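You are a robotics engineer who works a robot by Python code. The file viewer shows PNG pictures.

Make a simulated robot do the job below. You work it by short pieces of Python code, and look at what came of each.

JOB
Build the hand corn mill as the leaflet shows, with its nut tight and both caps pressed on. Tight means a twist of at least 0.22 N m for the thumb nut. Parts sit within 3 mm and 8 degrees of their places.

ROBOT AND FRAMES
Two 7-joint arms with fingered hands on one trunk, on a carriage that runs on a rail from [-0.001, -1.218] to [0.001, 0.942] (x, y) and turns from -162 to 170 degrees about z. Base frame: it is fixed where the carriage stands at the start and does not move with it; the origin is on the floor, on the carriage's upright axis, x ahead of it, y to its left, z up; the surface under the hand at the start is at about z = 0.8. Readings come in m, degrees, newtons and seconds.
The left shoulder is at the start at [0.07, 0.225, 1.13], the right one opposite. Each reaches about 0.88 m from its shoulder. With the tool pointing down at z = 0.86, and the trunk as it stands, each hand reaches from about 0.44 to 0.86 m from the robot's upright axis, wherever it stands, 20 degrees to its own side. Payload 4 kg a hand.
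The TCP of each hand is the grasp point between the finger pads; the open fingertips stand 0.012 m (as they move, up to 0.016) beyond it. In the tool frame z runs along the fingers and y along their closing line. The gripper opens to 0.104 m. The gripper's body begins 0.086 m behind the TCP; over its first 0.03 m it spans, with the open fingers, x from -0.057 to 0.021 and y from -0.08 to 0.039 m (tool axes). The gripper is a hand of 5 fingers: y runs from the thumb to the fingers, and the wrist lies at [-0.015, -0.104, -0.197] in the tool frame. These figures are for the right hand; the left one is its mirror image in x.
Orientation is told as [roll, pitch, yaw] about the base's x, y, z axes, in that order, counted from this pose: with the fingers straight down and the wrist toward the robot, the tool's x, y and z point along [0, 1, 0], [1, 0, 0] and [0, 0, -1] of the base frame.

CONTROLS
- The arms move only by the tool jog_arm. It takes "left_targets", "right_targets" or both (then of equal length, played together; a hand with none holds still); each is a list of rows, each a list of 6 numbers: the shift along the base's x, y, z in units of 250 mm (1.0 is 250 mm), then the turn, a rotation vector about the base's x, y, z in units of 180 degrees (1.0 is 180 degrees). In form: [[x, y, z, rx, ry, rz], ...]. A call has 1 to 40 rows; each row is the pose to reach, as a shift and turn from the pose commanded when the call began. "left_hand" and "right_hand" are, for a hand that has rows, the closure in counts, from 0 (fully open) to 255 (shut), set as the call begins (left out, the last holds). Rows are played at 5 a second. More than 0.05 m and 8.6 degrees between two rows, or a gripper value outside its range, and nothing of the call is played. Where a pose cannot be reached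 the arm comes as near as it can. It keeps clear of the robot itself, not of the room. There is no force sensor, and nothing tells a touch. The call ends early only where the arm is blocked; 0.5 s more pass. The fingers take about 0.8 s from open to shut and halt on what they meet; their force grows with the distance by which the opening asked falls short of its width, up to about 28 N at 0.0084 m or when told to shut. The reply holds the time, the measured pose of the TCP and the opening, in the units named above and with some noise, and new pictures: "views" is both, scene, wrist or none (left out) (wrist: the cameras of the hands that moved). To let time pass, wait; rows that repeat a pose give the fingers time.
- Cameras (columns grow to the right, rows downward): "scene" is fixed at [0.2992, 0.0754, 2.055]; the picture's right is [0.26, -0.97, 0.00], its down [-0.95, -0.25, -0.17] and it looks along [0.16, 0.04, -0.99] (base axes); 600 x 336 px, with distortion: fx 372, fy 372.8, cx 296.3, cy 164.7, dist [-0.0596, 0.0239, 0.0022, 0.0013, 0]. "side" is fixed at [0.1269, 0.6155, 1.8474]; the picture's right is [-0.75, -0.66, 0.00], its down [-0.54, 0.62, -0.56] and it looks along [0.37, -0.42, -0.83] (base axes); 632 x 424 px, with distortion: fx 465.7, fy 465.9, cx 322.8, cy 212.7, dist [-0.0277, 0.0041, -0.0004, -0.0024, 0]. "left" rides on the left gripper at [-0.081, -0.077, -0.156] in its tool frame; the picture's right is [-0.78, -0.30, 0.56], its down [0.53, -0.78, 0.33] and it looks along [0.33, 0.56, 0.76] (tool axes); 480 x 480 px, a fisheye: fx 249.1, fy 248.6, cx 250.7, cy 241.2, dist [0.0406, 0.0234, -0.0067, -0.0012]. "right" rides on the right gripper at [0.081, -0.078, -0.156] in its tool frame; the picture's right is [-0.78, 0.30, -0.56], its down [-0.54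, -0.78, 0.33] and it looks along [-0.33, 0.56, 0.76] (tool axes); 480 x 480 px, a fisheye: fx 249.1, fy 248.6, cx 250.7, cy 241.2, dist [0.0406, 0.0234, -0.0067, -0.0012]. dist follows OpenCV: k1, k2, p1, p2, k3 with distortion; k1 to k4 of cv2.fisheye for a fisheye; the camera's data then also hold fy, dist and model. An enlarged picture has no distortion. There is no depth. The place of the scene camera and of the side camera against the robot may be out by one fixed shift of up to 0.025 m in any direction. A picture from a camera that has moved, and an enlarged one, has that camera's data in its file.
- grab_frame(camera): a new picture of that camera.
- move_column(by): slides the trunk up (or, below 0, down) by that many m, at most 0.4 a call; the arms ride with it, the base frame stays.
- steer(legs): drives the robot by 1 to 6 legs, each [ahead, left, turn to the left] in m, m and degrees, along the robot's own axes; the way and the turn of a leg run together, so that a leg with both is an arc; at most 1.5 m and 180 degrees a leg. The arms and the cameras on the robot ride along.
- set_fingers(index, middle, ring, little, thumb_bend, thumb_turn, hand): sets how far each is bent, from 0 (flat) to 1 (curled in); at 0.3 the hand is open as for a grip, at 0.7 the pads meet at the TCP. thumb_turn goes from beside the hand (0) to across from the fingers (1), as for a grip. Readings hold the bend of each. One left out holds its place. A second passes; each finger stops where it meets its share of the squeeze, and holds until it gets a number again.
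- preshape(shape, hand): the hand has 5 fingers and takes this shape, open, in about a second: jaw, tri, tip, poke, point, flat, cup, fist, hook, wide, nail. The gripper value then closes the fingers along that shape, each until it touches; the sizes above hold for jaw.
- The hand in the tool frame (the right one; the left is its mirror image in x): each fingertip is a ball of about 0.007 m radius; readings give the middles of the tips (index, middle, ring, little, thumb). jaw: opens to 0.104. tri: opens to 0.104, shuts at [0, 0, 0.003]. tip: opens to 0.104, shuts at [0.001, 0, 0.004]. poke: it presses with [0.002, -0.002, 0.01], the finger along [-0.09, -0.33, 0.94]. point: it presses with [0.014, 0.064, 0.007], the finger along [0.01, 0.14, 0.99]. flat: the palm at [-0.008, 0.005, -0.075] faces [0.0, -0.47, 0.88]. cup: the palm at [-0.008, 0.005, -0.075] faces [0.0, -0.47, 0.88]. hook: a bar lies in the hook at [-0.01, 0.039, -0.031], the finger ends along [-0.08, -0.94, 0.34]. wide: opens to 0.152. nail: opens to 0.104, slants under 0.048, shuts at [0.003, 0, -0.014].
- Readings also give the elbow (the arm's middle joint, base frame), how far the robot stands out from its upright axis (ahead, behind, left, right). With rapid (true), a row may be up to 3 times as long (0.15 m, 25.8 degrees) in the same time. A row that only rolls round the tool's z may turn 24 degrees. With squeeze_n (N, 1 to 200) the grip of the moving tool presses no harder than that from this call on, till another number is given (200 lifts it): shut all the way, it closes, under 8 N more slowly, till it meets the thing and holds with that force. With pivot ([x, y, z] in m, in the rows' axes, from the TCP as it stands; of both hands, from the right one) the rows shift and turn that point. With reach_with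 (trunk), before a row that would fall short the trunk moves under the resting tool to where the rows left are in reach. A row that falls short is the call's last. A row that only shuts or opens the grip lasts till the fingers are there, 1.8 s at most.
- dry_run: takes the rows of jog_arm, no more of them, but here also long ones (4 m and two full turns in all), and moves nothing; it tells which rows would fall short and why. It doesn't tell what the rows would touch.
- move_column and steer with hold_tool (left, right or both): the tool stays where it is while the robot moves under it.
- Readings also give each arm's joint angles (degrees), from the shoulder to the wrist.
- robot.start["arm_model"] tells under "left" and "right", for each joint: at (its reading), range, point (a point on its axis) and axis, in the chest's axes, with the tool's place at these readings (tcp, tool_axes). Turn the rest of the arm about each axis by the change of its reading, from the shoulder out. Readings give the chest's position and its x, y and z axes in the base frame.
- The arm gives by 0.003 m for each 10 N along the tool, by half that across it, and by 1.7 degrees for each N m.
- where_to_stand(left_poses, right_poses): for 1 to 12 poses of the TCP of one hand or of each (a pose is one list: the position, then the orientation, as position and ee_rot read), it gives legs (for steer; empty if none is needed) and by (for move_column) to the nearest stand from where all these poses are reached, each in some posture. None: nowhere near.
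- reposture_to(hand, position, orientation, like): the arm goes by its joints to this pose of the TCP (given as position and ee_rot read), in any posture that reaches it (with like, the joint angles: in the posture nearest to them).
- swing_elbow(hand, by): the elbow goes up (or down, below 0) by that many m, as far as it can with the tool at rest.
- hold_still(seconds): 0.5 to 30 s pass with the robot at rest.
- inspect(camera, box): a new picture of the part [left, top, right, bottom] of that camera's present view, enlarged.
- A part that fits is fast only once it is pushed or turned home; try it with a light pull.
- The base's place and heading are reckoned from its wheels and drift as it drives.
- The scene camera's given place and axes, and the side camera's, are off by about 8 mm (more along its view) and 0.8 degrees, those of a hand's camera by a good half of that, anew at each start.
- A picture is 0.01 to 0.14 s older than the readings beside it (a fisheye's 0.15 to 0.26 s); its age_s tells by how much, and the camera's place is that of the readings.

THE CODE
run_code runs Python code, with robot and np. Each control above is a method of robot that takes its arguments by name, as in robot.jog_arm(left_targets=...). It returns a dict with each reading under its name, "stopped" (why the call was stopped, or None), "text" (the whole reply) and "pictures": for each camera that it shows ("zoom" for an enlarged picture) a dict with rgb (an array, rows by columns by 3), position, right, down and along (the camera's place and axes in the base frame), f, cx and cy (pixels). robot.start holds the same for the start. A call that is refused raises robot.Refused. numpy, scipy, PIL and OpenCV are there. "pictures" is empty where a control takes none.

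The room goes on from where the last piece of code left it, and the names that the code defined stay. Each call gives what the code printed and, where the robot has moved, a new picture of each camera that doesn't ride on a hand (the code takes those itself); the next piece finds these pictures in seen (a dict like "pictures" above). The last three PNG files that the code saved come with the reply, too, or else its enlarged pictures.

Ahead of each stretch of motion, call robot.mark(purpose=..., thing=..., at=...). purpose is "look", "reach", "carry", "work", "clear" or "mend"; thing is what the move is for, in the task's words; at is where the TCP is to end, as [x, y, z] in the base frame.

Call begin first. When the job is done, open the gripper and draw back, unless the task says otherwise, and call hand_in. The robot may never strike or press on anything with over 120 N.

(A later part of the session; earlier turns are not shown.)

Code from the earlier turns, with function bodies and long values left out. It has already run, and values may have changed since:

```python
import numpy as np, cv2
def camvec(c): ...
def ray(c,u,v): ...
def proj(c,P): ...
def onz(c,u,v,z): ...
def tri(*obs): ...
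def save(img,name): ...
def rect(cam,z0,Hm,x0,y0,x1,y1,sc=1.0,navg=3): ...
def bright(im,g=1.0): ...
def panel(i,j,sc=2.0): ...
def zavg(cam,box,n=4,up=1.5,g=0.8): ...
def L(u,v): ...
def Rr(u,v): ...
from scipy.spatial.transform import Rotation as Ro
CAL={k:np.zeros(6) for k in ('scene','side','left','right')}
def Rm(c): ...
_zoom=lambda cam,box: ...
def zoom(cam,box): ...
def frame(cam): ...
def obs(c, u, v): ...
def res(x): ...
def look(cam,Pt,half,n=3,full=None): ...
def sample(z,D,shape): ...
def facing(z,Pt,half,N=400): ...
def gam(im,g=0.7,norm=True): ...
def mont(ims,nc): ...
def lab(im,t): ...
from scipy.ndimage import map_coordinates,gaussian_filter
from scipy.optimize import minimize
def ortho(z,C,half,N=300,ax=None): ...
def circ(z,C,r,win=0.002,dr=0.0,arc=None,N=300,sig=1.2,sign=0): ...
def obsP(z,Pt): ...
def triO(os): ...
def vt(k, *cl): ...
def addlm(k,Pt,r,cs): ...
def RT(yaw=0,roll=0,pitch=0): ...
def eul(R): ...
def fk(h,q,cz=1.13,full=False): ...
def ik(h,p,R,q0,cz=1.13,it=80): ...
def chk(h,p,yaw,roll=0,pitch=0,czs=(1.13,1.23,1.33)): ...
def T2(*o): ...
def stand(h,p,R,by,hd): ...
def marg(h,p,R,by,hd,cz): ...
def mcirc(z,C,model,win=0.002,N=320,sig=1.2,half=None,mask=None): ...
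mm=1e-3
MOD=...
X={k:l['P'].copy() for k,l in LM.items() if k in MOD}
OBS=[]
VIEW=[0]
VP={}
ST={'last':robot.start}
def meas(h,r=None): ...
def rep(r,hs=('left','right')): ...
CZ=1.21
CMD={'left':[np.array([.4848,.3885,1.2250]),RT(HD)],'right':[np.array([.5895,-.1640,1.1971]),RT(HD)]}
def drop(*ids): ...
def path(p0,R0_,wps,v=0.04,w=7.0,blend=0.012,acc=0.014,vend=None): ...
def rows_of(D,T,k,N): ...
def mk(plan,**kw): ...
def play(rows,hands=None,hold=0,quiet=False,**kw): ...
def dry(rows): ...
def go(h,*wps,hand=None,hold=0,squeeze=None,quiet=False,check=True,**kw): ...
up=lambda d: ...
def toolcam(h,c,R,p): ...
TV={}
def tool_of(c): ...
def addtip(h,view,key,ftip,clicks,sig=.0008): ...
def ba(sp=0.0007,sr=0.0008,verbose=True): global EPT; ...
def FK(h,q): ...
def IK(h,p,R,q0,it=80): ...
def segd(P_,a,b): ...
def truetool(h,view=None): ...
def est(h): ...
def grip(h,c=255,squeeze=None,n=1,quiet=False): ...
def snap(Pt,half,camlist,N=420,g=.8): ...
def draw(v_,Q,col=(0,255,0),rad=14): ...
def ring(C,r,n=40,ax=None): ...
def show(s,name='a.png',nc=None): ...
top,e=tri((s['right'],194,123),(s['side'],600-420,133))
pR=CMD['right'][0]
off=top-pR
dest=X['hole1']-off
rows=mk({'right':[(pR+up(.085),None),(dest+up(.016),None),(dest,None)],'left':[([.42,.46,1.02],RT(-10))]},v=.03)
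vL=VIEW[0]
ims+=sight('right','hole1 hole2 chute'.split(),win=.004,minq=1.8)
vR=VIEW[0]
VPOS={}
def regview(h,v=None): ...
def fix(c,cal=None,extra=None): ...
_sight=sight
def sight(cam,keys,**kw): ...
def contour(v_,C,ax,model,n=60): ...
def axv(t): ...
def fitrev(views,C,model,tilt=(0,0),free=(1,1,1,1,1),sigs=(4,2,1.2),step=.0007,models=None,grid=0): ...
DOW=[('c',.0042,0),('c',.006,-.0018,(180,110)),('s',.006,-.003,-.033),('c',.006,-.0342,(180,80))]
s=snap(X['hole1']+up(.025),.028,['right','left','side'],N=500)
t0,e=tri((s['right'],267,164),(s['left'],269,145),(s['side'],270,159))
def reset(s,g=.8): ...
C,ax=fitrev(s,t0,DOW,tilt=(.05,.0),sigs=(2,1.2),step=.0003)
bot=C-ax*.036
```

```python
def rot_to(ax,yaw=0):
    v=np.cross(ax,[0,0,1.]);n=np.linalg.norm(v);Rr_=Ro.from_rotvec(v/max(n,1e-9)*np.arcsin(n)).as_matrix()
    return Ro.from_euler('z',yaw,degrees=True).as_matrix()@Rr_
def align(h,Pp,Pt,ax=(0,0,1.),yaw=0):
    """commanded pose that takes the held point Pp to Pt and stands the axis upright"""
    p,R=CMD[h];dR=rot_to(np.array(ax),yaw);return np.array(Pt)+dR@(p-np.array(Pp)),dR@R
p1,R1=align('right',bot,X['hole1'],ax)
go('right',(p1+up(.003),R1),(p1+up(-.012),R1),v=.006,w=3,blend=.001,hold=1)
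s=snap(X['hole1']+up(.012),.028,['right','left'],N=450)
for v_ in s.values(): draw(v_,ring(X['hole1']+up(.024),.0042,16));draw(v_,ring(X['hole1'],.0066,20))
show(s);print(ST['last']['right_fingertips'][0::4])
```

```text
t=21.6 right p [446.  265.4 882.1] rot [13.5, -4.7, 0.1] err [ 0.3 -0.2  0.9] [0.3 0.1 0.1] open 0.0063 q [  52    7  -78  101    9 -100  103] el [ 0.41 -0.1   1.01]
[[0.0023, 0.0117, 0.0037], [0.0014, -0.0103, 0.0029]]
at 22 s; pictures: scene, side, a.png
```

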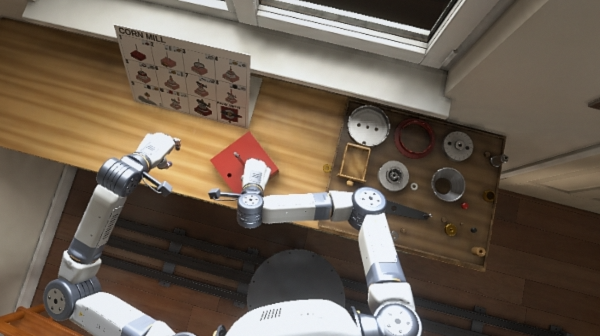

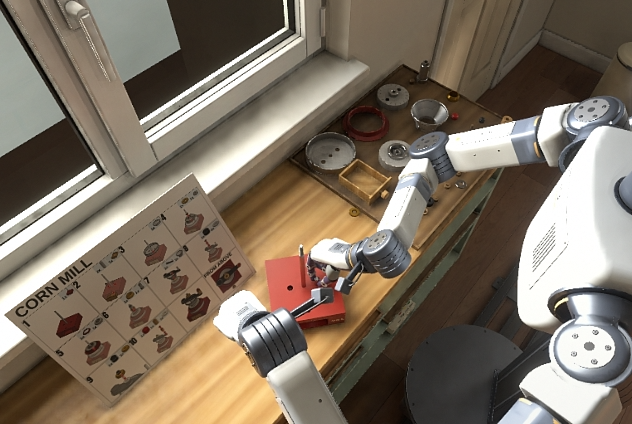

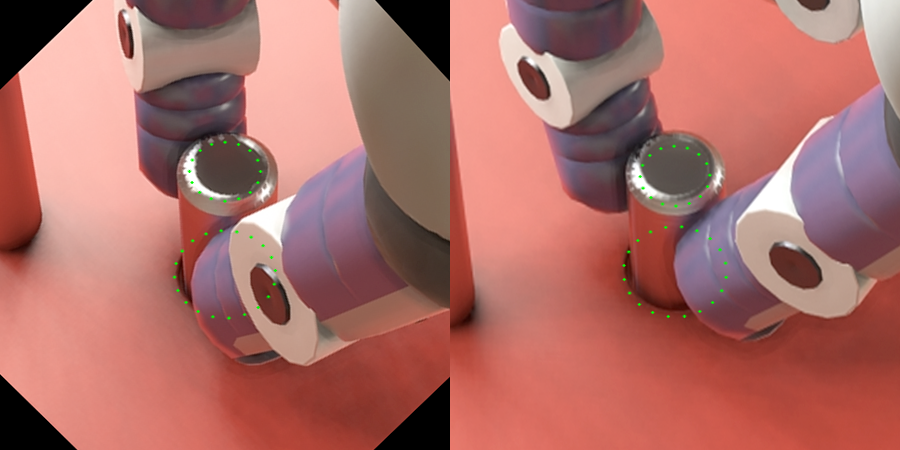

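```python
p,R=CMD['right']
go('right',(p+up(-.004),None),v=.003,hold=1)
robot.mark(purpose='clear',thing='dowel pin',at=[.53,-.10,.98])
grip('right',185,n=2)
p,R=CMD['right']
go('right',(p+[0,-.008,.045],None),(p+[0,-.10,.08],RT(5,10)),([.56,-.20,1.0],RT(25,0)),hold=1)
s=snap(X['hole1']+up(.012),.025,['scene','left','side'],N=400)
C,ax=fitrev({k:s[k] for k in('scene','side')},X['hole1']+up(.022),DOW[:2]+[('s',.006,-.003,-.018)],free=(1,1,1,0,0),sigs=(2,1.2),step=.0004,grid=.002)
print((C-X['hole1'])*1e3);show(s)
```

```text
t=22.8 right p [445.2 265.2 879.8] rot [13.5, -4.7, 0.1] err [-0.5 -0.4  2.6] [0.3 0.1 0.1] open 0.0073 q [  52    7  -78  101    9 -100  103] el [ 0.41 -0.1   1.  ]
t=24.3 right p [445.  265.9 877.7] rot [13.5, -4.7, 0.1] err [-0.7  0.3  0.5] [0.3 0.1 0.1] open 0.0292 q [  52    7  -78  101    9 -100  103] el [ 0.41 -0.1   1.  ]
  tips [0.0002, 0.0219, 0.0035] [-0.0002, -0.0217, 0.0033] [0.58, 0.93, 0.96, 0.97, 0.59, 1.0]
t=28.0 right p [ 559.7 -199.8  997. ] rot [-0.1, 0.0, 24.9] err [-0.3  0.2 -3. ] [-0.1 -0.  -0.1] open 0.0292 q [ 41  98 -47 127  70 -50  38] el [ 0.27 -0.5   1.24]
[-0.0277  0.131  23.9536]
at 28 s; pictures: scene, side, a.png
```

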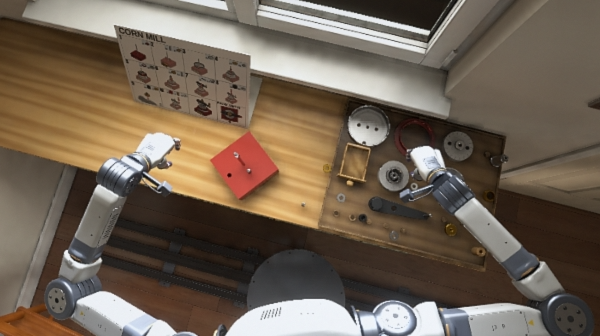

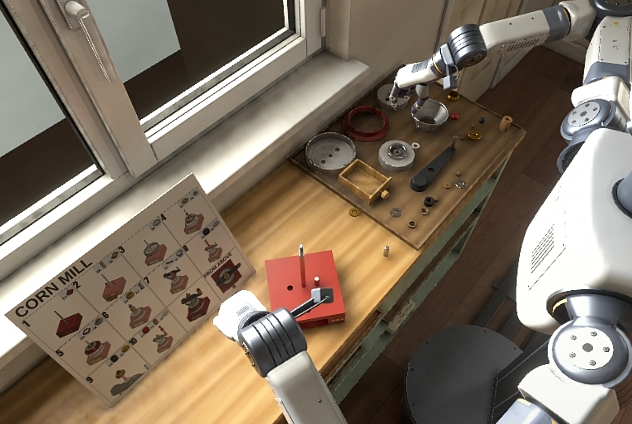

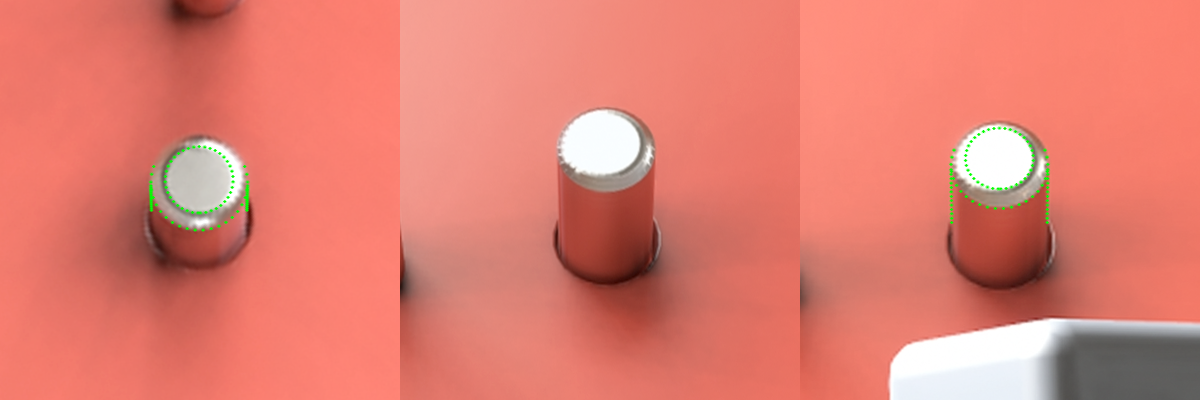

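```python
ims=sight('right','ph0 ph1 ph2 utop white crankw wash1 spacer wash2 brassw')+sight('side','ph0 ph1 ph2',win=.002)+sight('left','hole2 chute')
save(mont(ims,9),'b.png')
SP=(X['hole1']+X['hole2'])/2;dd=X['hole2']-X['hole1'];BY=np.degrees(np.arctan2(dd[1],dd[0]))-90
print('spindle',SP,'base yaw',BY,np.linalg.norm(dd))
def BF(x,y,z): return SP+Ro.from_euler('z',BY,degrees=True).apply([x,y,z])
def toB(Pt): return Ro.from_euler('z',-BY,degrees=True).apply(np.array(Pt)-SP)
s=snap(BF(-.078,0,-.03),.085,['left'],N=700);s2=snap(SP+up(.16),.035,['left','side'],N=350)
save(np.hstack([s['left']['vis'],np.vstack([v['vis'] for v in s2.values()])]),'a.png')
```

```text
spindle [0.4678 0.2908 0.8619] base yaw -38.17599798467858 0.06201353028895105
at 28 s; pictures: b.png, a.png
```

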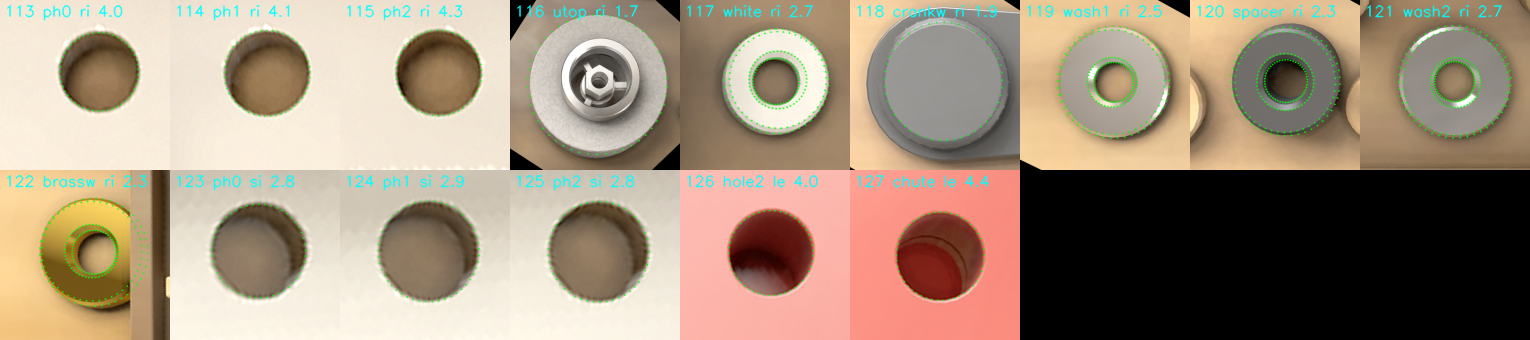

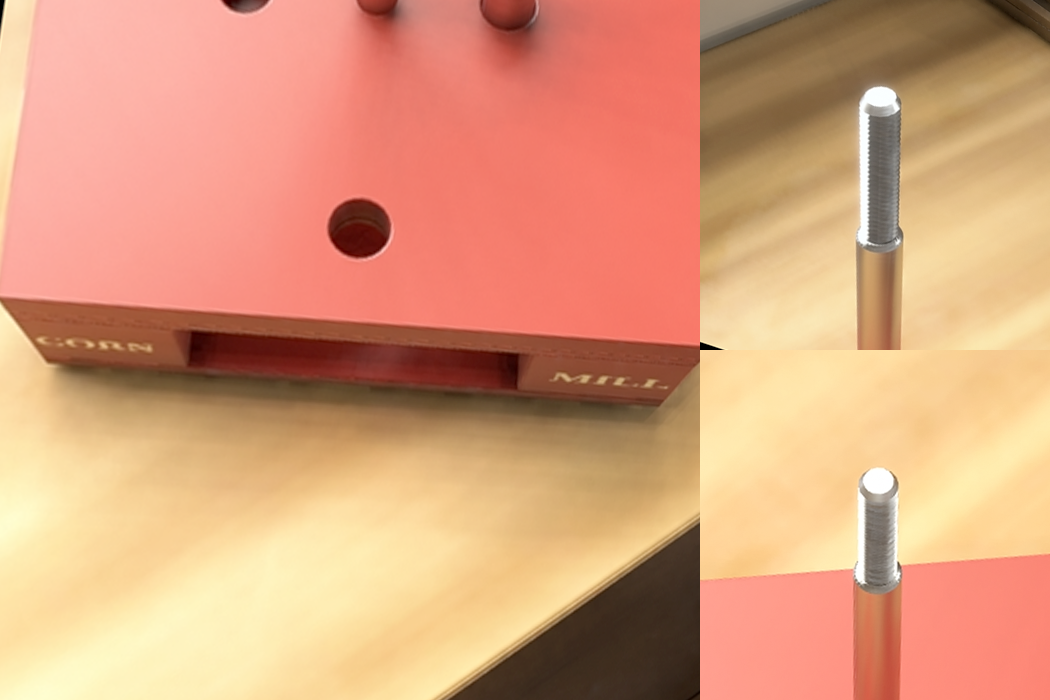

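```python
t0,e=tri((s2['left'],180,97),(s2['side'],178,130));print(t0,e)
X['stip']=np.r_[SP[:2],t0[2]];MOD['stip']=[(2.9*mm,0),(4*mm,-1.6*mm,(180,100))]
vLL=VIEW[0]
ims=_sight('left',['stip'],win=.002);OBS[-1]['view']=vLL
ims+=sight('side','stip',win=.002,minq=1.2)+sight('scene','stip',win=.002,minq=1.2)
OBS[116]['ok']=True;OBS[122]['s']=3
ba(verbose=False)
def upd():
    global SP,BY
    SP=(X['hole1']+X['hole2'])/2;dd=X['hole2']-X['hole1'];BY=np.degrees(np.arctan2(dd[1],dd[0]))-90
upd();print('SP',SP,BY,'tip',X['stip'],toB(X['stip'])*1e3)
vv=s['left']
a=toB(onz(vv,1,297,SP[2]));b=toB(onz(vv,699,341,SP[2]));print('top edge',a*1e3,b*1e3)
def onface(v_,u,v,xf):
    p,w=ray(v_,u,v);pb=toB(p);wb=toB(p+w)-pb;return pb+wb*(xf-pb[0])/wb[0]
xf=(a[0]+b[0])/2
for q in((174,330),(188,366),(529,353),(518,390),(48,364),(660,406)): print(q,onface(vv,*q,xf)*1e3)
sh=onz(s2['left'],180,240,1.0);print('shoulder',tri((s2['left'],180,240),(s2['side'],178,226)))
dv=snap(np.array([.562,-.058,.83]),.075,['scene','side','right'],N=510)
save(np.vstack([mont(ims,9),mont([v['vis'] for v in dv.values()],3)]),'a.png')
```

```text
[0.4654 0.2916 1.0435] [0.0003, 0.0003]
rms mm 0.19 bad [(116, 'utop', 1.21)]
scene [ 6.16 -4.6  11.35] [ 0.299 -0.054  0.632] +- [1.9 1.9 1.6]
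side [-0.96  1.73 26.79] [-0.003  0.043 -0.229] +- [1.7 1.6 1.6]
left [ 1.46 -1.13 -2.85] [ 0.218  0.243 -0.215] +- [0.9 0.9 1. ]
right [-0.08  1.78 -9.79] [ 0.089 -0.044  0.296] +- [0.5 0.6 0.9]
SP [0.4678 0.2908 0.8621] -38.196082148231376 tip [0.4675 0.2906 1.0406] [ -0.0132  -0.3367 178.5708]
top edge [-79.6884  78.0725   0.    ] [-78.6337 -77.9327   0.    ]
(174, 330) [-79.1611  41.4155 -19.3715]
(188, 366) [-79.1611  41.6461 -53.081 ]
(529, 353) [-79.1611 -42.2573 -17.8018]
(518, 390) [-79.1611 -43.6357 -53.9203]
(48, 364) [-79.1611  79.67   -61.5219]
(660, 406) [-79.1611 -81.4412 -60.3385]
shoulder (array([0.465 , 0.2919, 1.006 ]), [0.0004, 0.0004])
at 28 s; pictures: a.png
```

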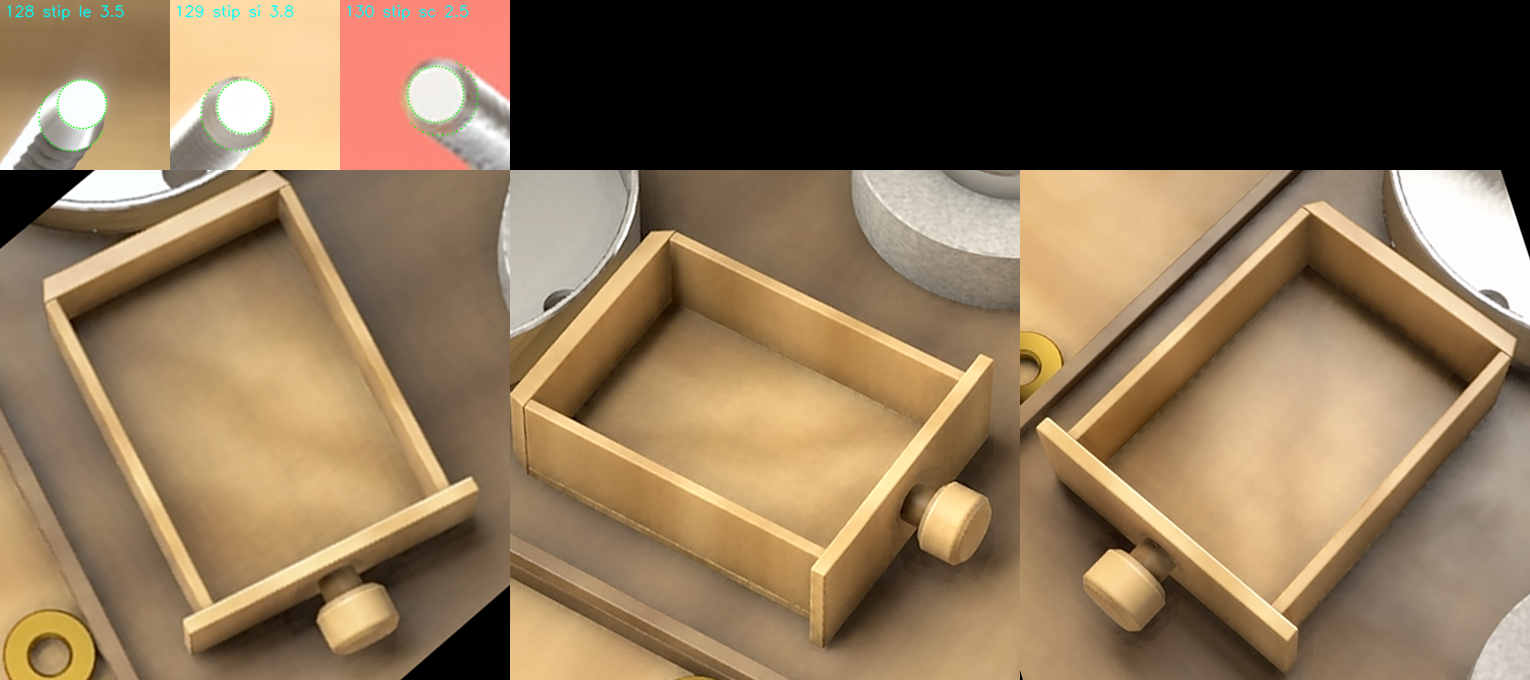

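```python
drop(116)
robot.mark(purpose='reach',thing='second dowel pin',at=[X['dowel2'][0],X['dowel2'][1],0.832])
CMD['left'][0]=CMD['left'][0]+[.0007,.002,0]
go('left',([.375,.30,.99],RT(-15,-8)),(X['dowel2']+[0,.03,.075],RT(-20,-15)),(X['dowel2']+up(.035),RT(-20,-15)),hold=1)
ims=sight('left','dowel2 wash1 spacer brassw crankw wash2 utop white')
ft=ST['last']['left_fingertips'];print(ft)
p,R=tool_of(frame('left'));ims2=[]
for i in(0,4):
    for cam in('left','scene'):
        c=p+R@ft[i];v_=facing(look(cam,c,.019),c,.019,380);TV[i,cam]=v_
        im=gam(v_['rgb'],.8).copy();cv2.circle(im,(190,190),70,(0,255,0),1);ims2.append(im)
a=mont(ims,9);b=mont(ims2,4);save(np.vstack([a[:,:1520],b]),'a.png')
```

```text
t=31.0 left p [391.4  72.9 869.8] rot [-14.9, 0.4, -20.0] err [-0.8  0.4 -1.2] [ 0.2  0.3 -0. ] open 0.0338 q [ 42  23 -69 118  37 -70  44] el [0.14 0.42 0.97]
[[0.0, 0.0233, 0.004], [0.0098, -0.0037, -0.0469], [0.0252, -0.0068, -0.0566], [0.0366, -0.0081, -0.0621], [-0.0001, -0.0261, 0.0029]]
at 31 s; pictures: scene, side, a.png
```

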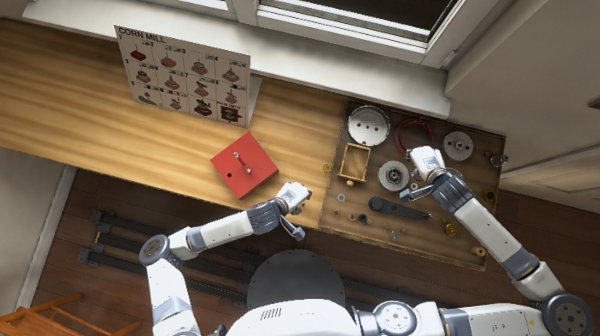

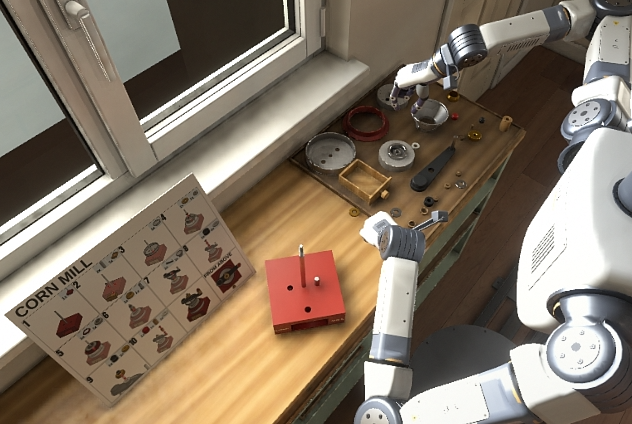

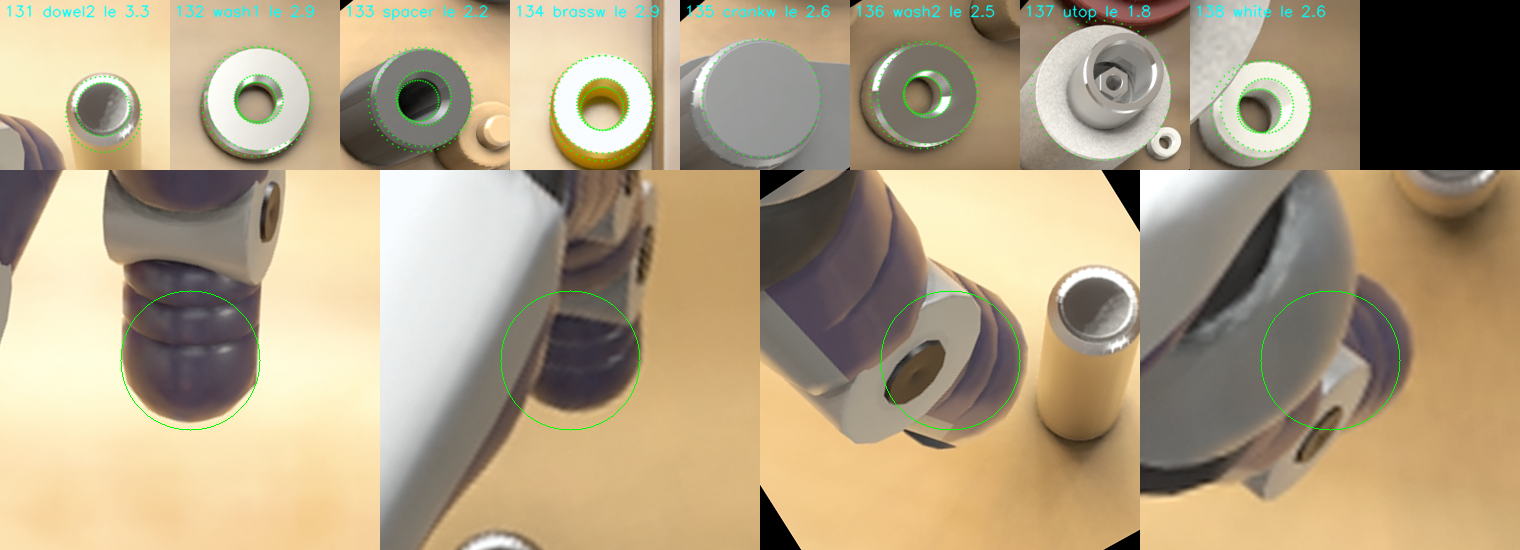

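```python
drop(137);OBS[138]['s']=3
for k in MOD:
    if k!='stip': MOD[k]=[(m[0]*.983,)+tuple(m[1:]) for m in MOD[k]]
addtip('left',VIEW[0],'tipIL',np.array(ft[0]),[(TV[0,'left'],191,185),(TV[0,'scene'],194,176)])
addtip('left',VIEW[0],'tipTL',np.array(ft[4]),[(TV[4,'left'],186,193),(TV[4,'scene'],192,182)],sig=.0012)
ba(verbose=False);upd()
p,R=truetool('left');e,_,al=est('left');print('true',p*1e3,'cmd',CMD['left'][0]*1e3,(np.array(al)-p)*1e3,X['dowel2'])
bias=p-CMD['left'][0]
tgt=X['dowel2']+up(-.0075)-R@np.array([0,.002,.0035])
go('left',(tgt-bias+up(.012),None),(tgt-bias,None),v=.02,blend=.004)
print('est',(est('left')[0]-tgt)*1e3)
grip('left',255,12)
s=snap(X['dowel2']+up(-.015),.026,['left','scene'])
for v_ in s.values(): draw(v_,ring(X['dowel2'],.0042,16));draw(v_,ring(X['dowel2']+up(-.0342),.006,16))
show(s)
```

```text
rms mm 0.311 bad []
scene [ 5.52 -4.97  8.81] [ 0.265 -0.018  0.63 ] +- [1.8 1.7 1.3]
side [-1.01  1.56 23.89] [-0.034  0.05  -0.239] +- [1.4 1.5 1.3]
left [ 0.21 -1.02 -3.41] [ 0.175  0.276 -0.175] +- [0.6 0.6 0.8]
right [-0.07  2.36 -9.89] [ 0.085 -0.039  0.296] +- [0.5 0.5 0.7]
true [391.8592  73.7253 872.1748] cmd [392.176   72.5145 871.0183] [[-0.9905 -0.9801 -2.1778]
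 [-0.4592 -0.8253 -2.3748]
 [-1.5657 -1.5105  0.3071]] [0.3916 0.072  0.8345]
t=32.0 left p [389.7  70.4 826.9] rot [-14.9, 0.4, -20.0] err [-0.7 -2.  -2.3] [ 0.2  0.3 -0. ] open 0.0338 q [ 38  23 -71 115  33 -65  42] el [0.12 0.42 0.96]
est [-1.0177 -2.9673 -1.6522]
t=34.2 left p [389.6  70.3 827.3] rot [-14.9, 0.3, -20.0] err [-0.8 -2.1 -1.9] [ 0.2  0.2 -0. ] open 0.0071 q [ 38  23 -71 115  33 -65  42] el [0.12 0.42 0.96]
  tips [-0.0029, 0.0069, 0.0022] [0.0001, -0.0034, 0.0007] [0.71, 0.97, 0.99, 1.0, 0.72, 1.0]
at 34 s; pictures: scene, side, a.png
```

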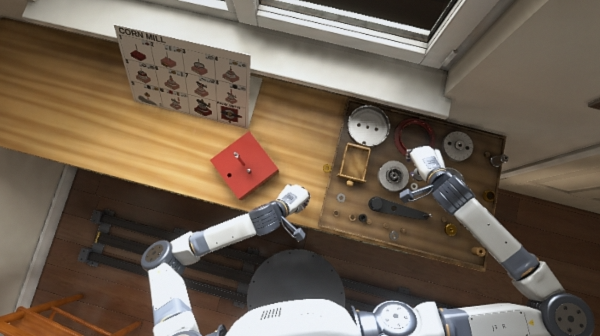

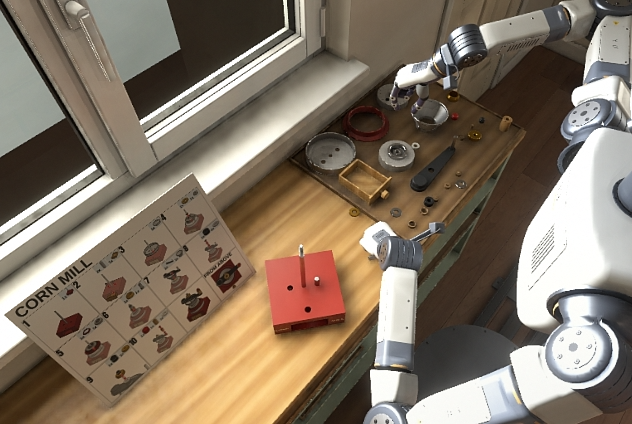

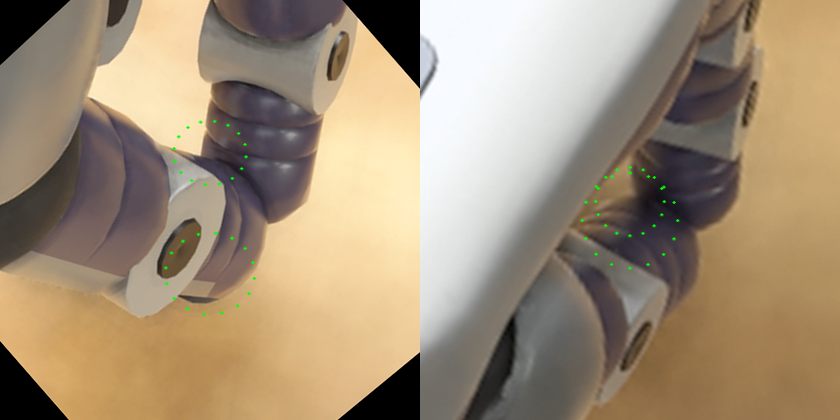

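```python
s=snap(np.array([.39,.13,.80]),.16,['scene','side','right'],N=520)
a=mont([v['vis'] for v in s.values()],3)
save(np.hstack([a,cv2.resize(frame('left')['rgb'],(520,520))]),'a.png')
```

```text
at 34 s; pictures: none, as the robot has not moved
```

View /workdir/runs/start0/a.png

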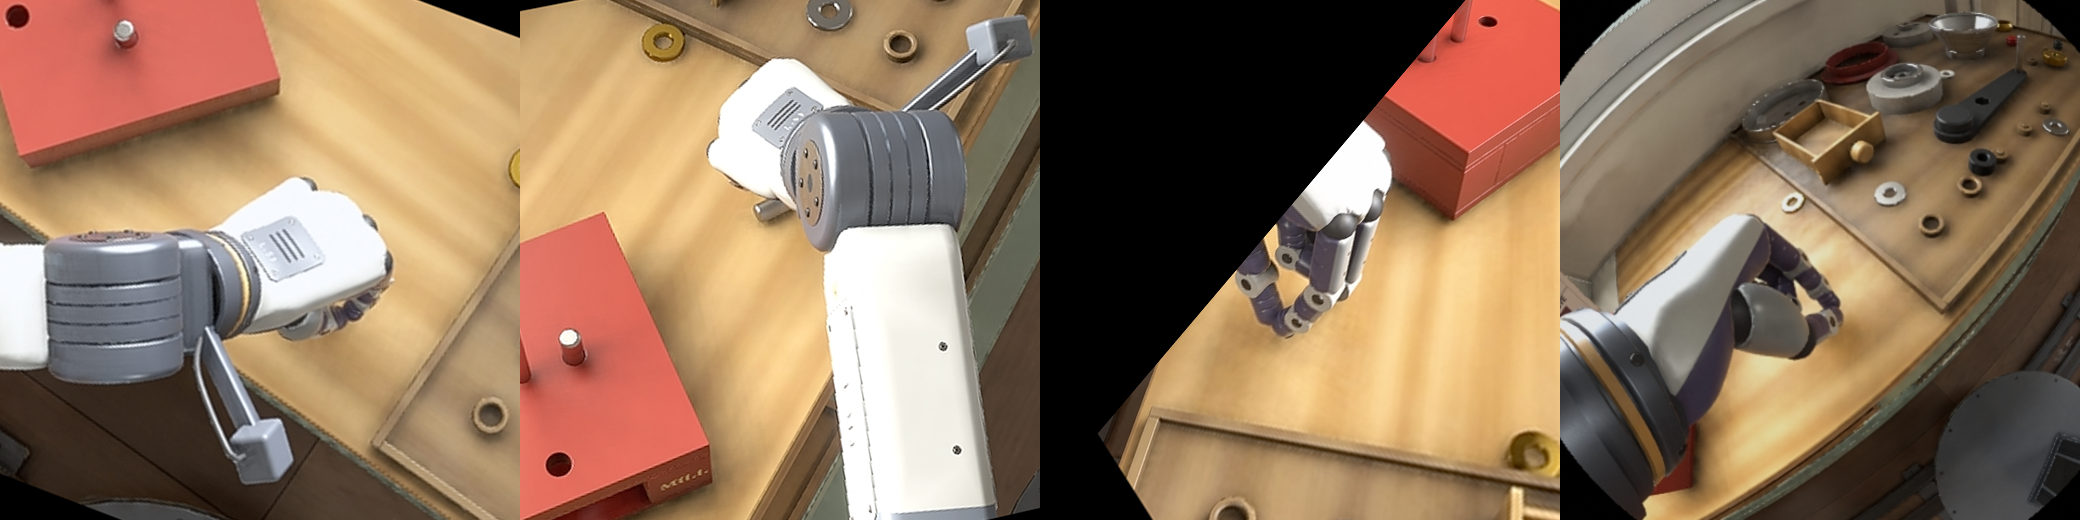

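```python
e1=onz(s['side'],240,211,.805);e2=onz(s['side'],266,201,.805);d=e2-e1;d/=np.linalg.norm(d);print(e1,d)
c0=e1+d*.018;yw=np.degrees(np.arctan2(-d[1],-d[0]))-90;print(c0,yw)
robot.mark(purpose='mend',thing='toppled dowel pin',at=(c0+d*.01).tolist())
p,R=CMD['left']
go('left',(p+up(.03),None),(e1+d*.03+d*.02+up(.06),RT(yw,40)),hand=165,hold=1)
s=snap(c0,.04,['scene','side','left'],N=480);show(s)
```

```text
[0.4155 0.108  0.805 ] [-0.6172 -0.7868  0.    ]
[0.4043 0.0938 0.805 ] -38.109390421471666
t=37.0 left p [383.1  68.1 865.4] rot [40.2, 0.0, -38.3] err [-1.5 -0.6  0.4] [ 0.2 -0.1 -0.2] open 0.035 q [ 52   8 -99 120  -2 -97  31] el [0.22 0.36 1.  ]
at 37 s; pictures: scene, side, a.png
```

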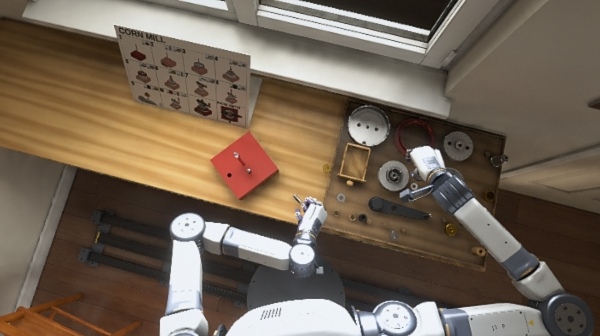

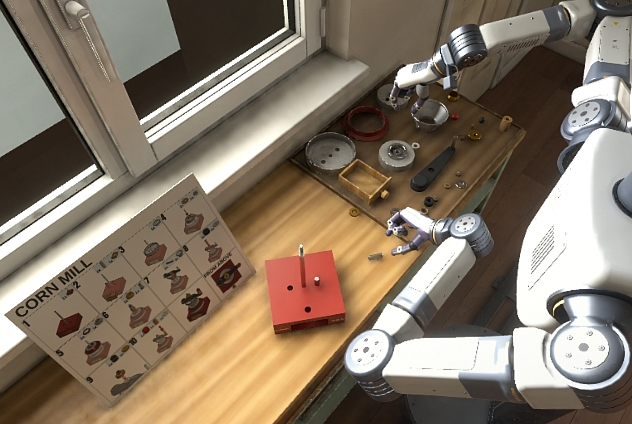

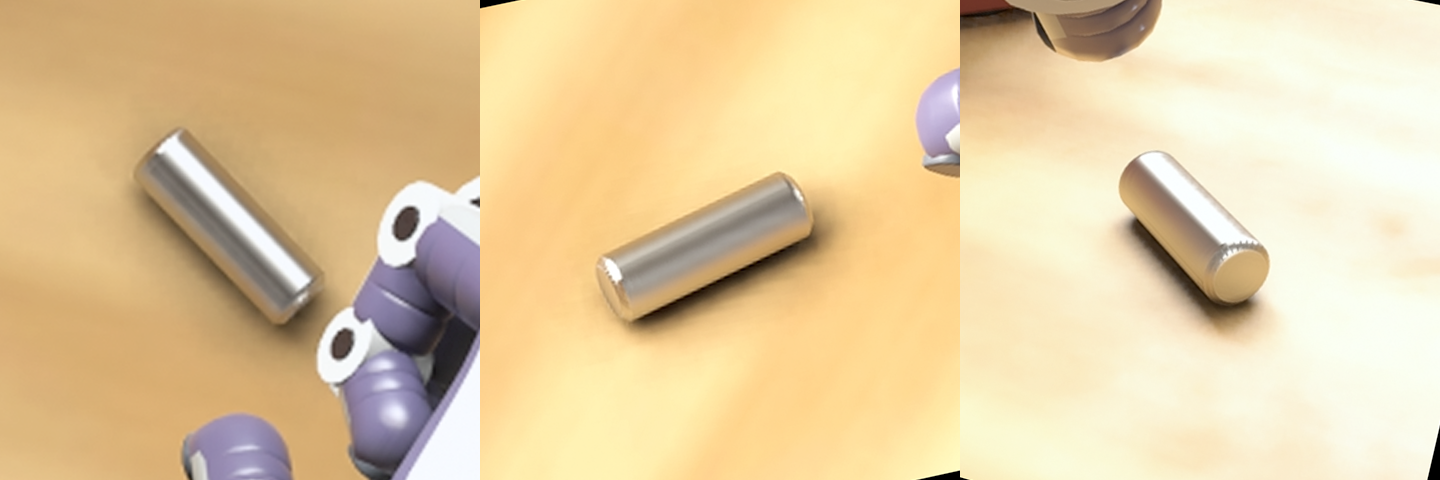

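```python
_axv=axv
def fitany(views,C,ax,model,**kw):
    global axv
    B=rot_to(np.array(ax)/np.linalg.norm(ax)).T if ax[2]>.2 else Ro.align_vectors([ax],[[0,0,1.]])[0].as_matrix()
    axv=lambda t:B@_axv(t)
    try: return fitrev(views,C,model,**kw)
    finally: axv=_axv
ea,e_=tri((s['scene'],157,148),(s['side'],128,290));eb,e2_=tri((s['scene'],303,301),(s['side'],320,201));print(ea,eb,e_,e2_,np.linalg.norm(ea-eb))
LD=[('s',.006,-.002,-.034),('c',.0042,0,(0,90)),('c',.0042,-.036,(0,90))]
LD=[('s',.006,-.002,-.034),('c',.006,-.0018,(180,90)),('c',.006,-.0342,(180,90))]
reset(s);C,ax=fitany({k:s[k] for k in('scene','side')},eb,(eb-ea)/np.linalg.norm(eb-ea),LD,sigs=(2,1.2),step=.0004)
print(C,ax,np.degrees(np.arctan2(-ax[1],-ax[0]))-90)
draw(s['left'],contour(s['left'],C,ax,LD+[('c',.0042,0)],40)[0]);show(s)
e,_,al=est('left');print((np.array(al)-CMD['left'][0])*1e3)
```

```text
[0.4163 0.1107 0.8045] [0.3963 0.0811 0.8049] [0.0001, 0.0001] [0.0004, 0.0004] 0.035743698082037194
[0.3963 0.081  0.8047] [-0.5511 -0.8344  0.0014] -33.44244720687623
[[ 0.1544 -1.2819 -0.1577]
 [-1.4942 -0.5514  0.4   ]
 [-0.8573 -1.1891  5.2413]]
at 37 s; pictures: a.png
```

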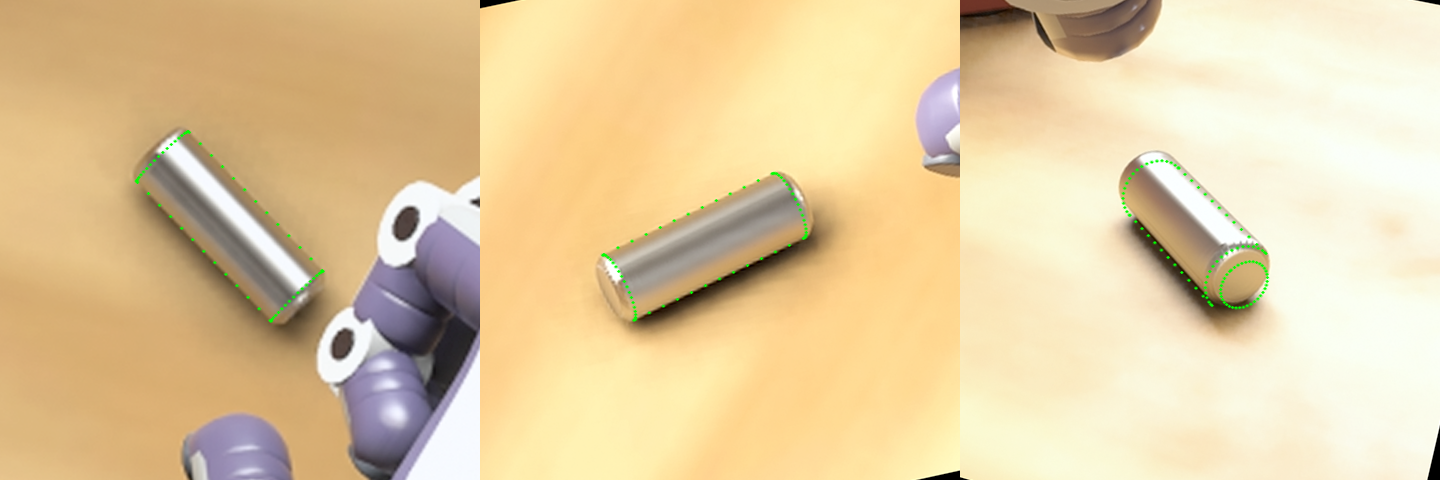

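```python
def est(h):
    r=ST['last'];pc,Rc=tool_of(frame(h));pm,_=meas(h);pf=FK(h,r[h+'_joint angles'])[0]+up(r['chest position'][2]-CZ)
    return (pc+pm+pf)/3,Rc,(pc,pm,pf)
print(ST['last']['chest position'])
DA,DX=C.copy(),ax.copy();Rg=RT(-33.4,40)
pin=DA-DX*.009;pin[2]=.8072
tgt=pin-Rg@np.array([0,.001,.0035]);bias=np.array([-.0007,-.001,-.0003])
go('left',(tgt-bias+up(.025),Rg),(tgt-bias,Rg),v=.02,blend=.005,hold=1,hand=185)
e,_,al=est('left');print((np.array(al)-tgt)*1e3)
s=snap(pin,.035,['scene','side','left'],N=560)
pc,Rc=tool_of(frame('left'));ft=ST['last']['left_fingertips']
for k,v_ in s.items():
    draw(v_,contour(v_,DA,DX,LD+[('c',.0042,0)],30)[0])
    for i in(0,4):
        u,v=proj(v_,(pc if k=='left' else tgt)+Rc@ft[i])[0];cv2.circle(v_['vis'],(int(u),int(v)),56,(255,0,0),1)
show(s)
```

```text
[0.0004, -0.0001, 1.2055]
t=38.5 left p [400.8  88.6 810.8] rot [40.3, -0.1, -33.6] err [0.9 0.4 0.6] [ 0.2 -0.2 -0.2] open 0.0301 q [  49   10 -101  112   -6  -91   36] el [0.2  0.37 0.98]
[[1.7993 1.0124 1.1982]
 [1.6004 1.4256 0.9188]
 [1.5045 1.3056 0.9075]]
at 39 s; pictures: scene, side, a.png
```

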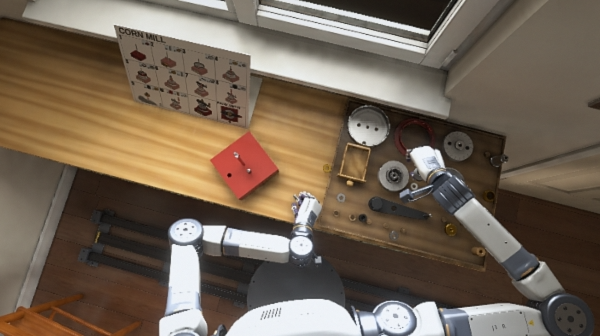

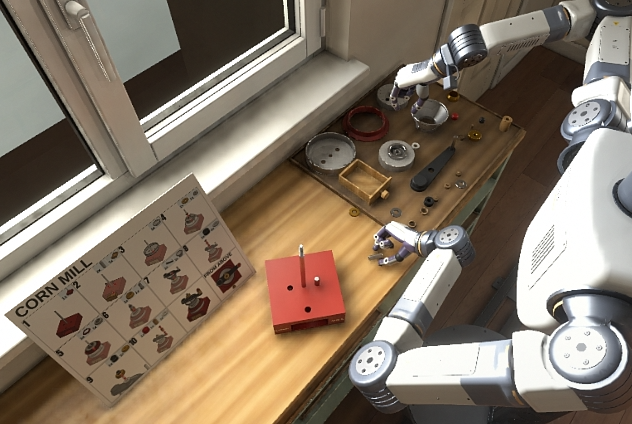

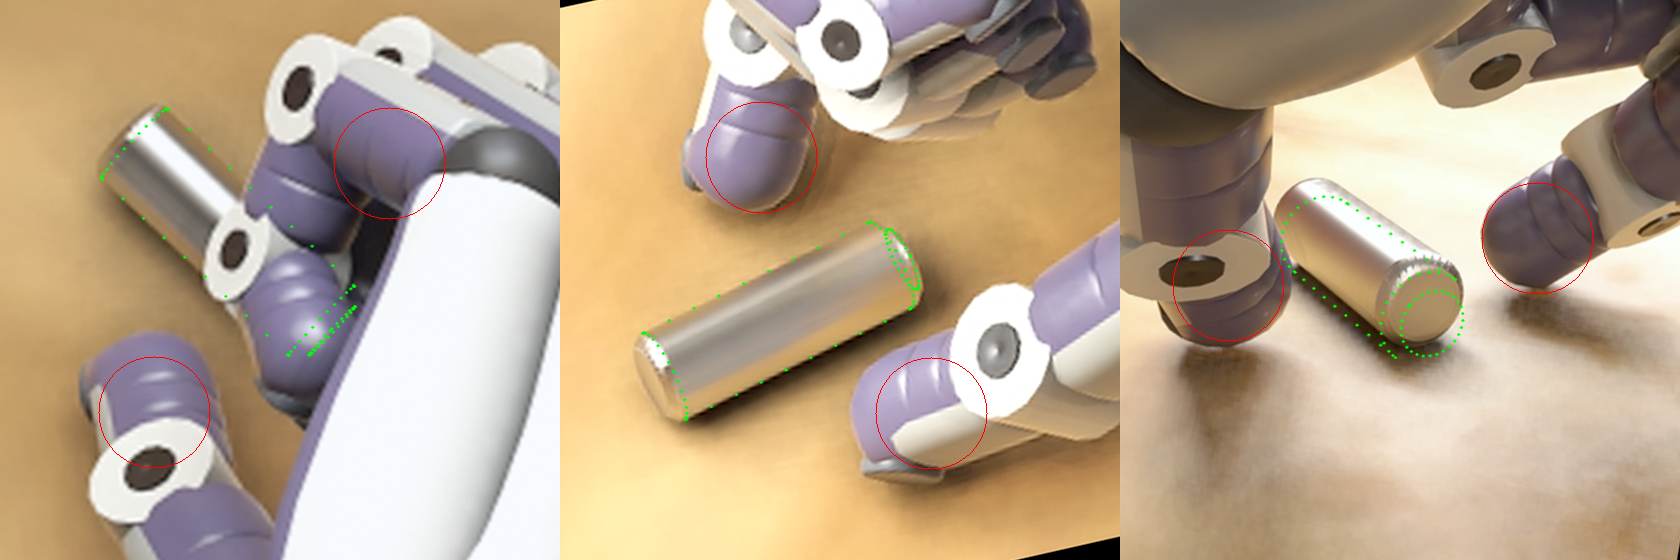

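```python
grip('left',255,6)
p,R=CMD['left']
s=snap(pin,.03,['side','left'],N=400);a=mont([v['vis'] for v in s.values()],2)
if ST['last']['left_opening']>.006:
    go('left',(p+up(.024),None),v=.008)
    print(ST['last']['left_fingertips'][0::4])
    s=snap(pin+up(.024),.03,['side','left'],N=400);a=np.hstack([a,mont([v['vis'] for v in s.values()],2)])
save(a,'a.png')
```

```text
t=39.3 left p [401.4  87.5 810.6] rot [40.3, -0.3, -33.7] err [ 1.5 -0.7  0.4] [ 0.1 -0.4 -0.3] open 0.019 q [  49   10 -101  112   -6  -91   36] el [0.2  0.37 0.98]
  tips [0.0002, 0.0182, 0.0046] [0.0005, -0.0178, 0.0025] [0.61, 0.93, 0.95, 0.96, 0.63, 1.0]
t=40.6 left p [399.3  88.4 834.3] rot [39.9, 0.0, -33.2] err [-0.6  0.2  0.1] [-0.1  0.1  0.2] open 0.0 q [ 51  10 -99 115  -4 -94  35] el [0.21 0.37 0.99]
[[-0.0021, 0.0052, 0.0042], [0.0003, -0.0069, 0.0031]]
at 41 s; pictures: scene, side, a.png
```

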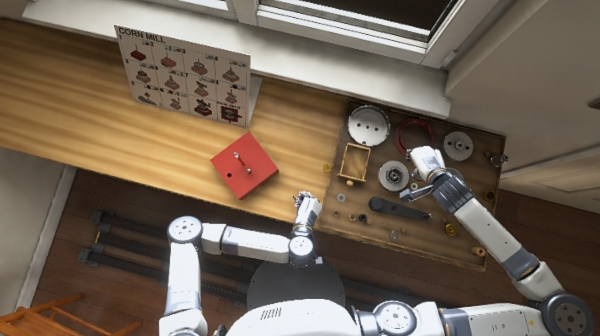

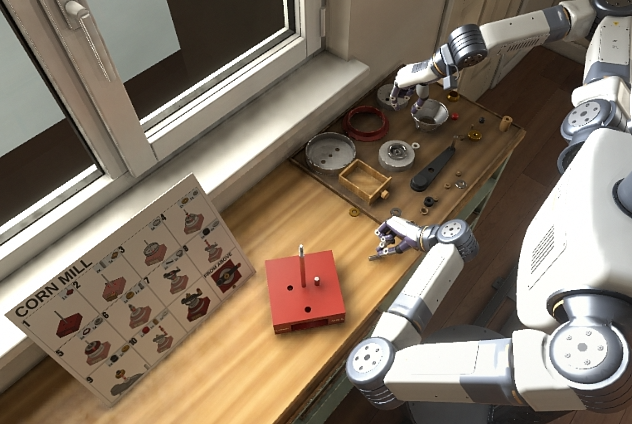

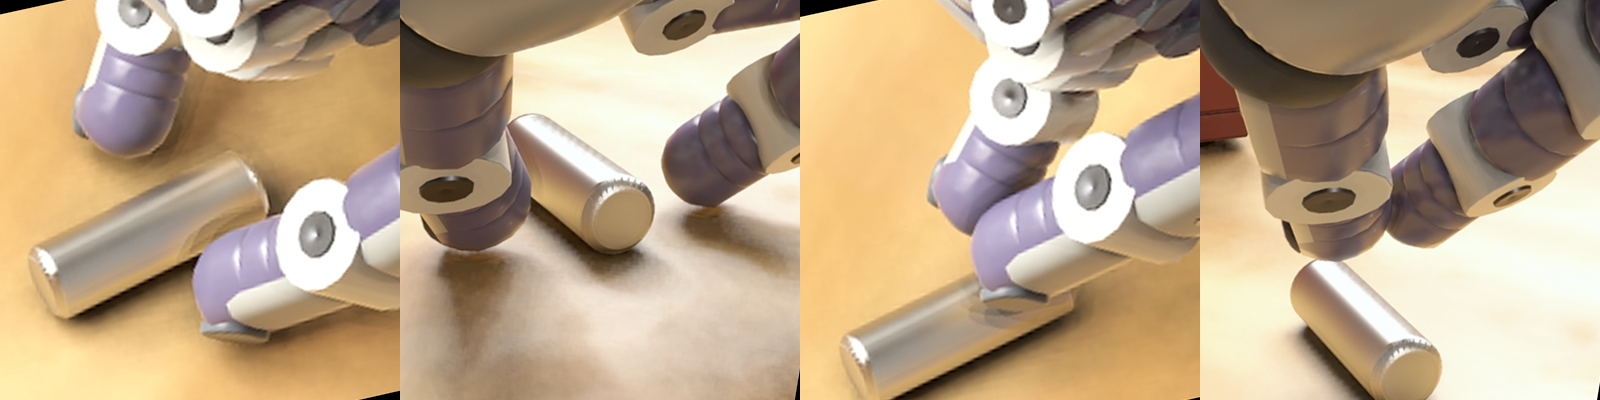

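```python
s=snap(DA-DX*.018,.04,['side'],N=480);C2,ax2=fitany(s,DA,DX,LD,free=(1,1,0,1,1),sigs=(2,1.2),step=.0004);print((C2-DA)*1e3,ax2)
p,R=CMD['left']
rows={'left':np.vstack([np.zeros((2,6)),mk({'left':[(p+up(-.0235),None)]},v=.012)['left']])}
play(rows,{'left':195},hold=1,squeeze_n=20)
print(est('left')[0]*1e3)
grip('left',255,7,n=6)
s=snap(pin,.03,['side','left'],N=400);show(s)
```

```text
[-0.6003  3.2983  0.    ] [-0.4799 -0.8625 -0.1605]
t=42.8 left p [399.7  87.9 811.9] rot [40.0, 0.1, -33.2] err [-0.2 -0.3  1.2] [0.1 0.1 0.2] open 0.0228 q [  49   10 -101  112   -6  -92   36] el [0.2  0.36 0.98]
[399.7743  87.3883 811.927 ]
t=44.5 left p [399.3  87.6 812.3] rot [39.9, 0.1, -33.2] err [-0.6 -0.6  1.6] [-0.   0.1  0.2] open 0.0042 q [  49   10 -101  112   -6  -92   36] el [0.2  0.36 0.98]
  tips [-0.0008, 0.0091, 0.0048] [0.0005, -0.0119, 0.0035] [0.67, 0.97, 0.99, 1.0, 0.67, 1.0]
at 45 s; pictures: scene, side, a.png
```

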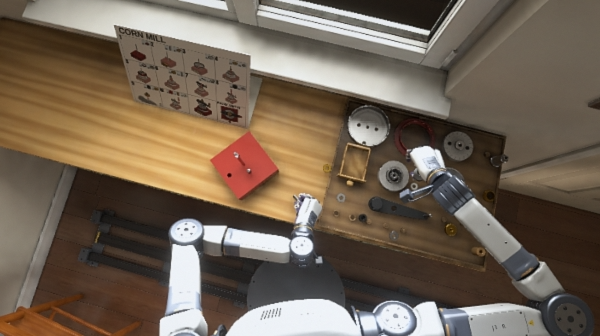

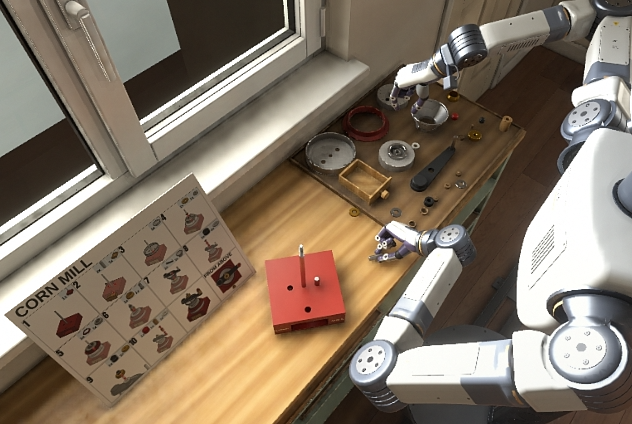

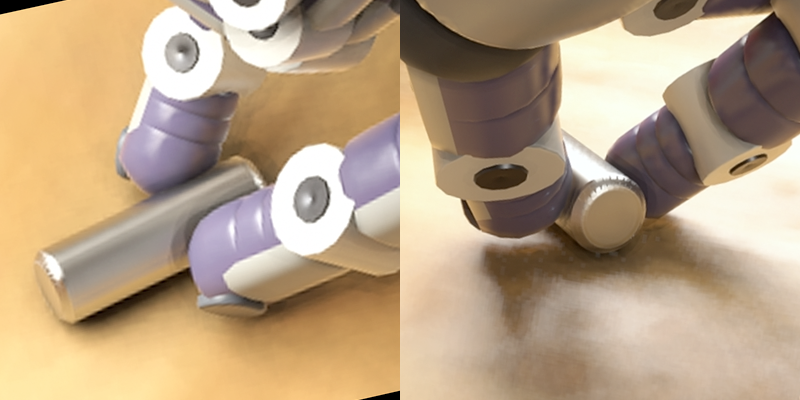

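```python
s=snap(pin,.022,['side','left','scene'],N=600)
pc,Rc=tool_of(frame('left'));ft=ST['last']['left_fingertips']
ce=onz(s['left'],310,318,.8047)
for i in(0,4):
    Q=pc+Rc@ft[i];print(Q*1e3)
    u,v=proj(s['left'],Q)[0];cv2.circle(s['left']['vis'],(int(u),int(v)),95,(255,0,0),1)
show(s)
```

```text
[408.6338  84.029  808.8227]
[391.1308  95.6408 810.6095]
at 45 s; pictures: a.png
```

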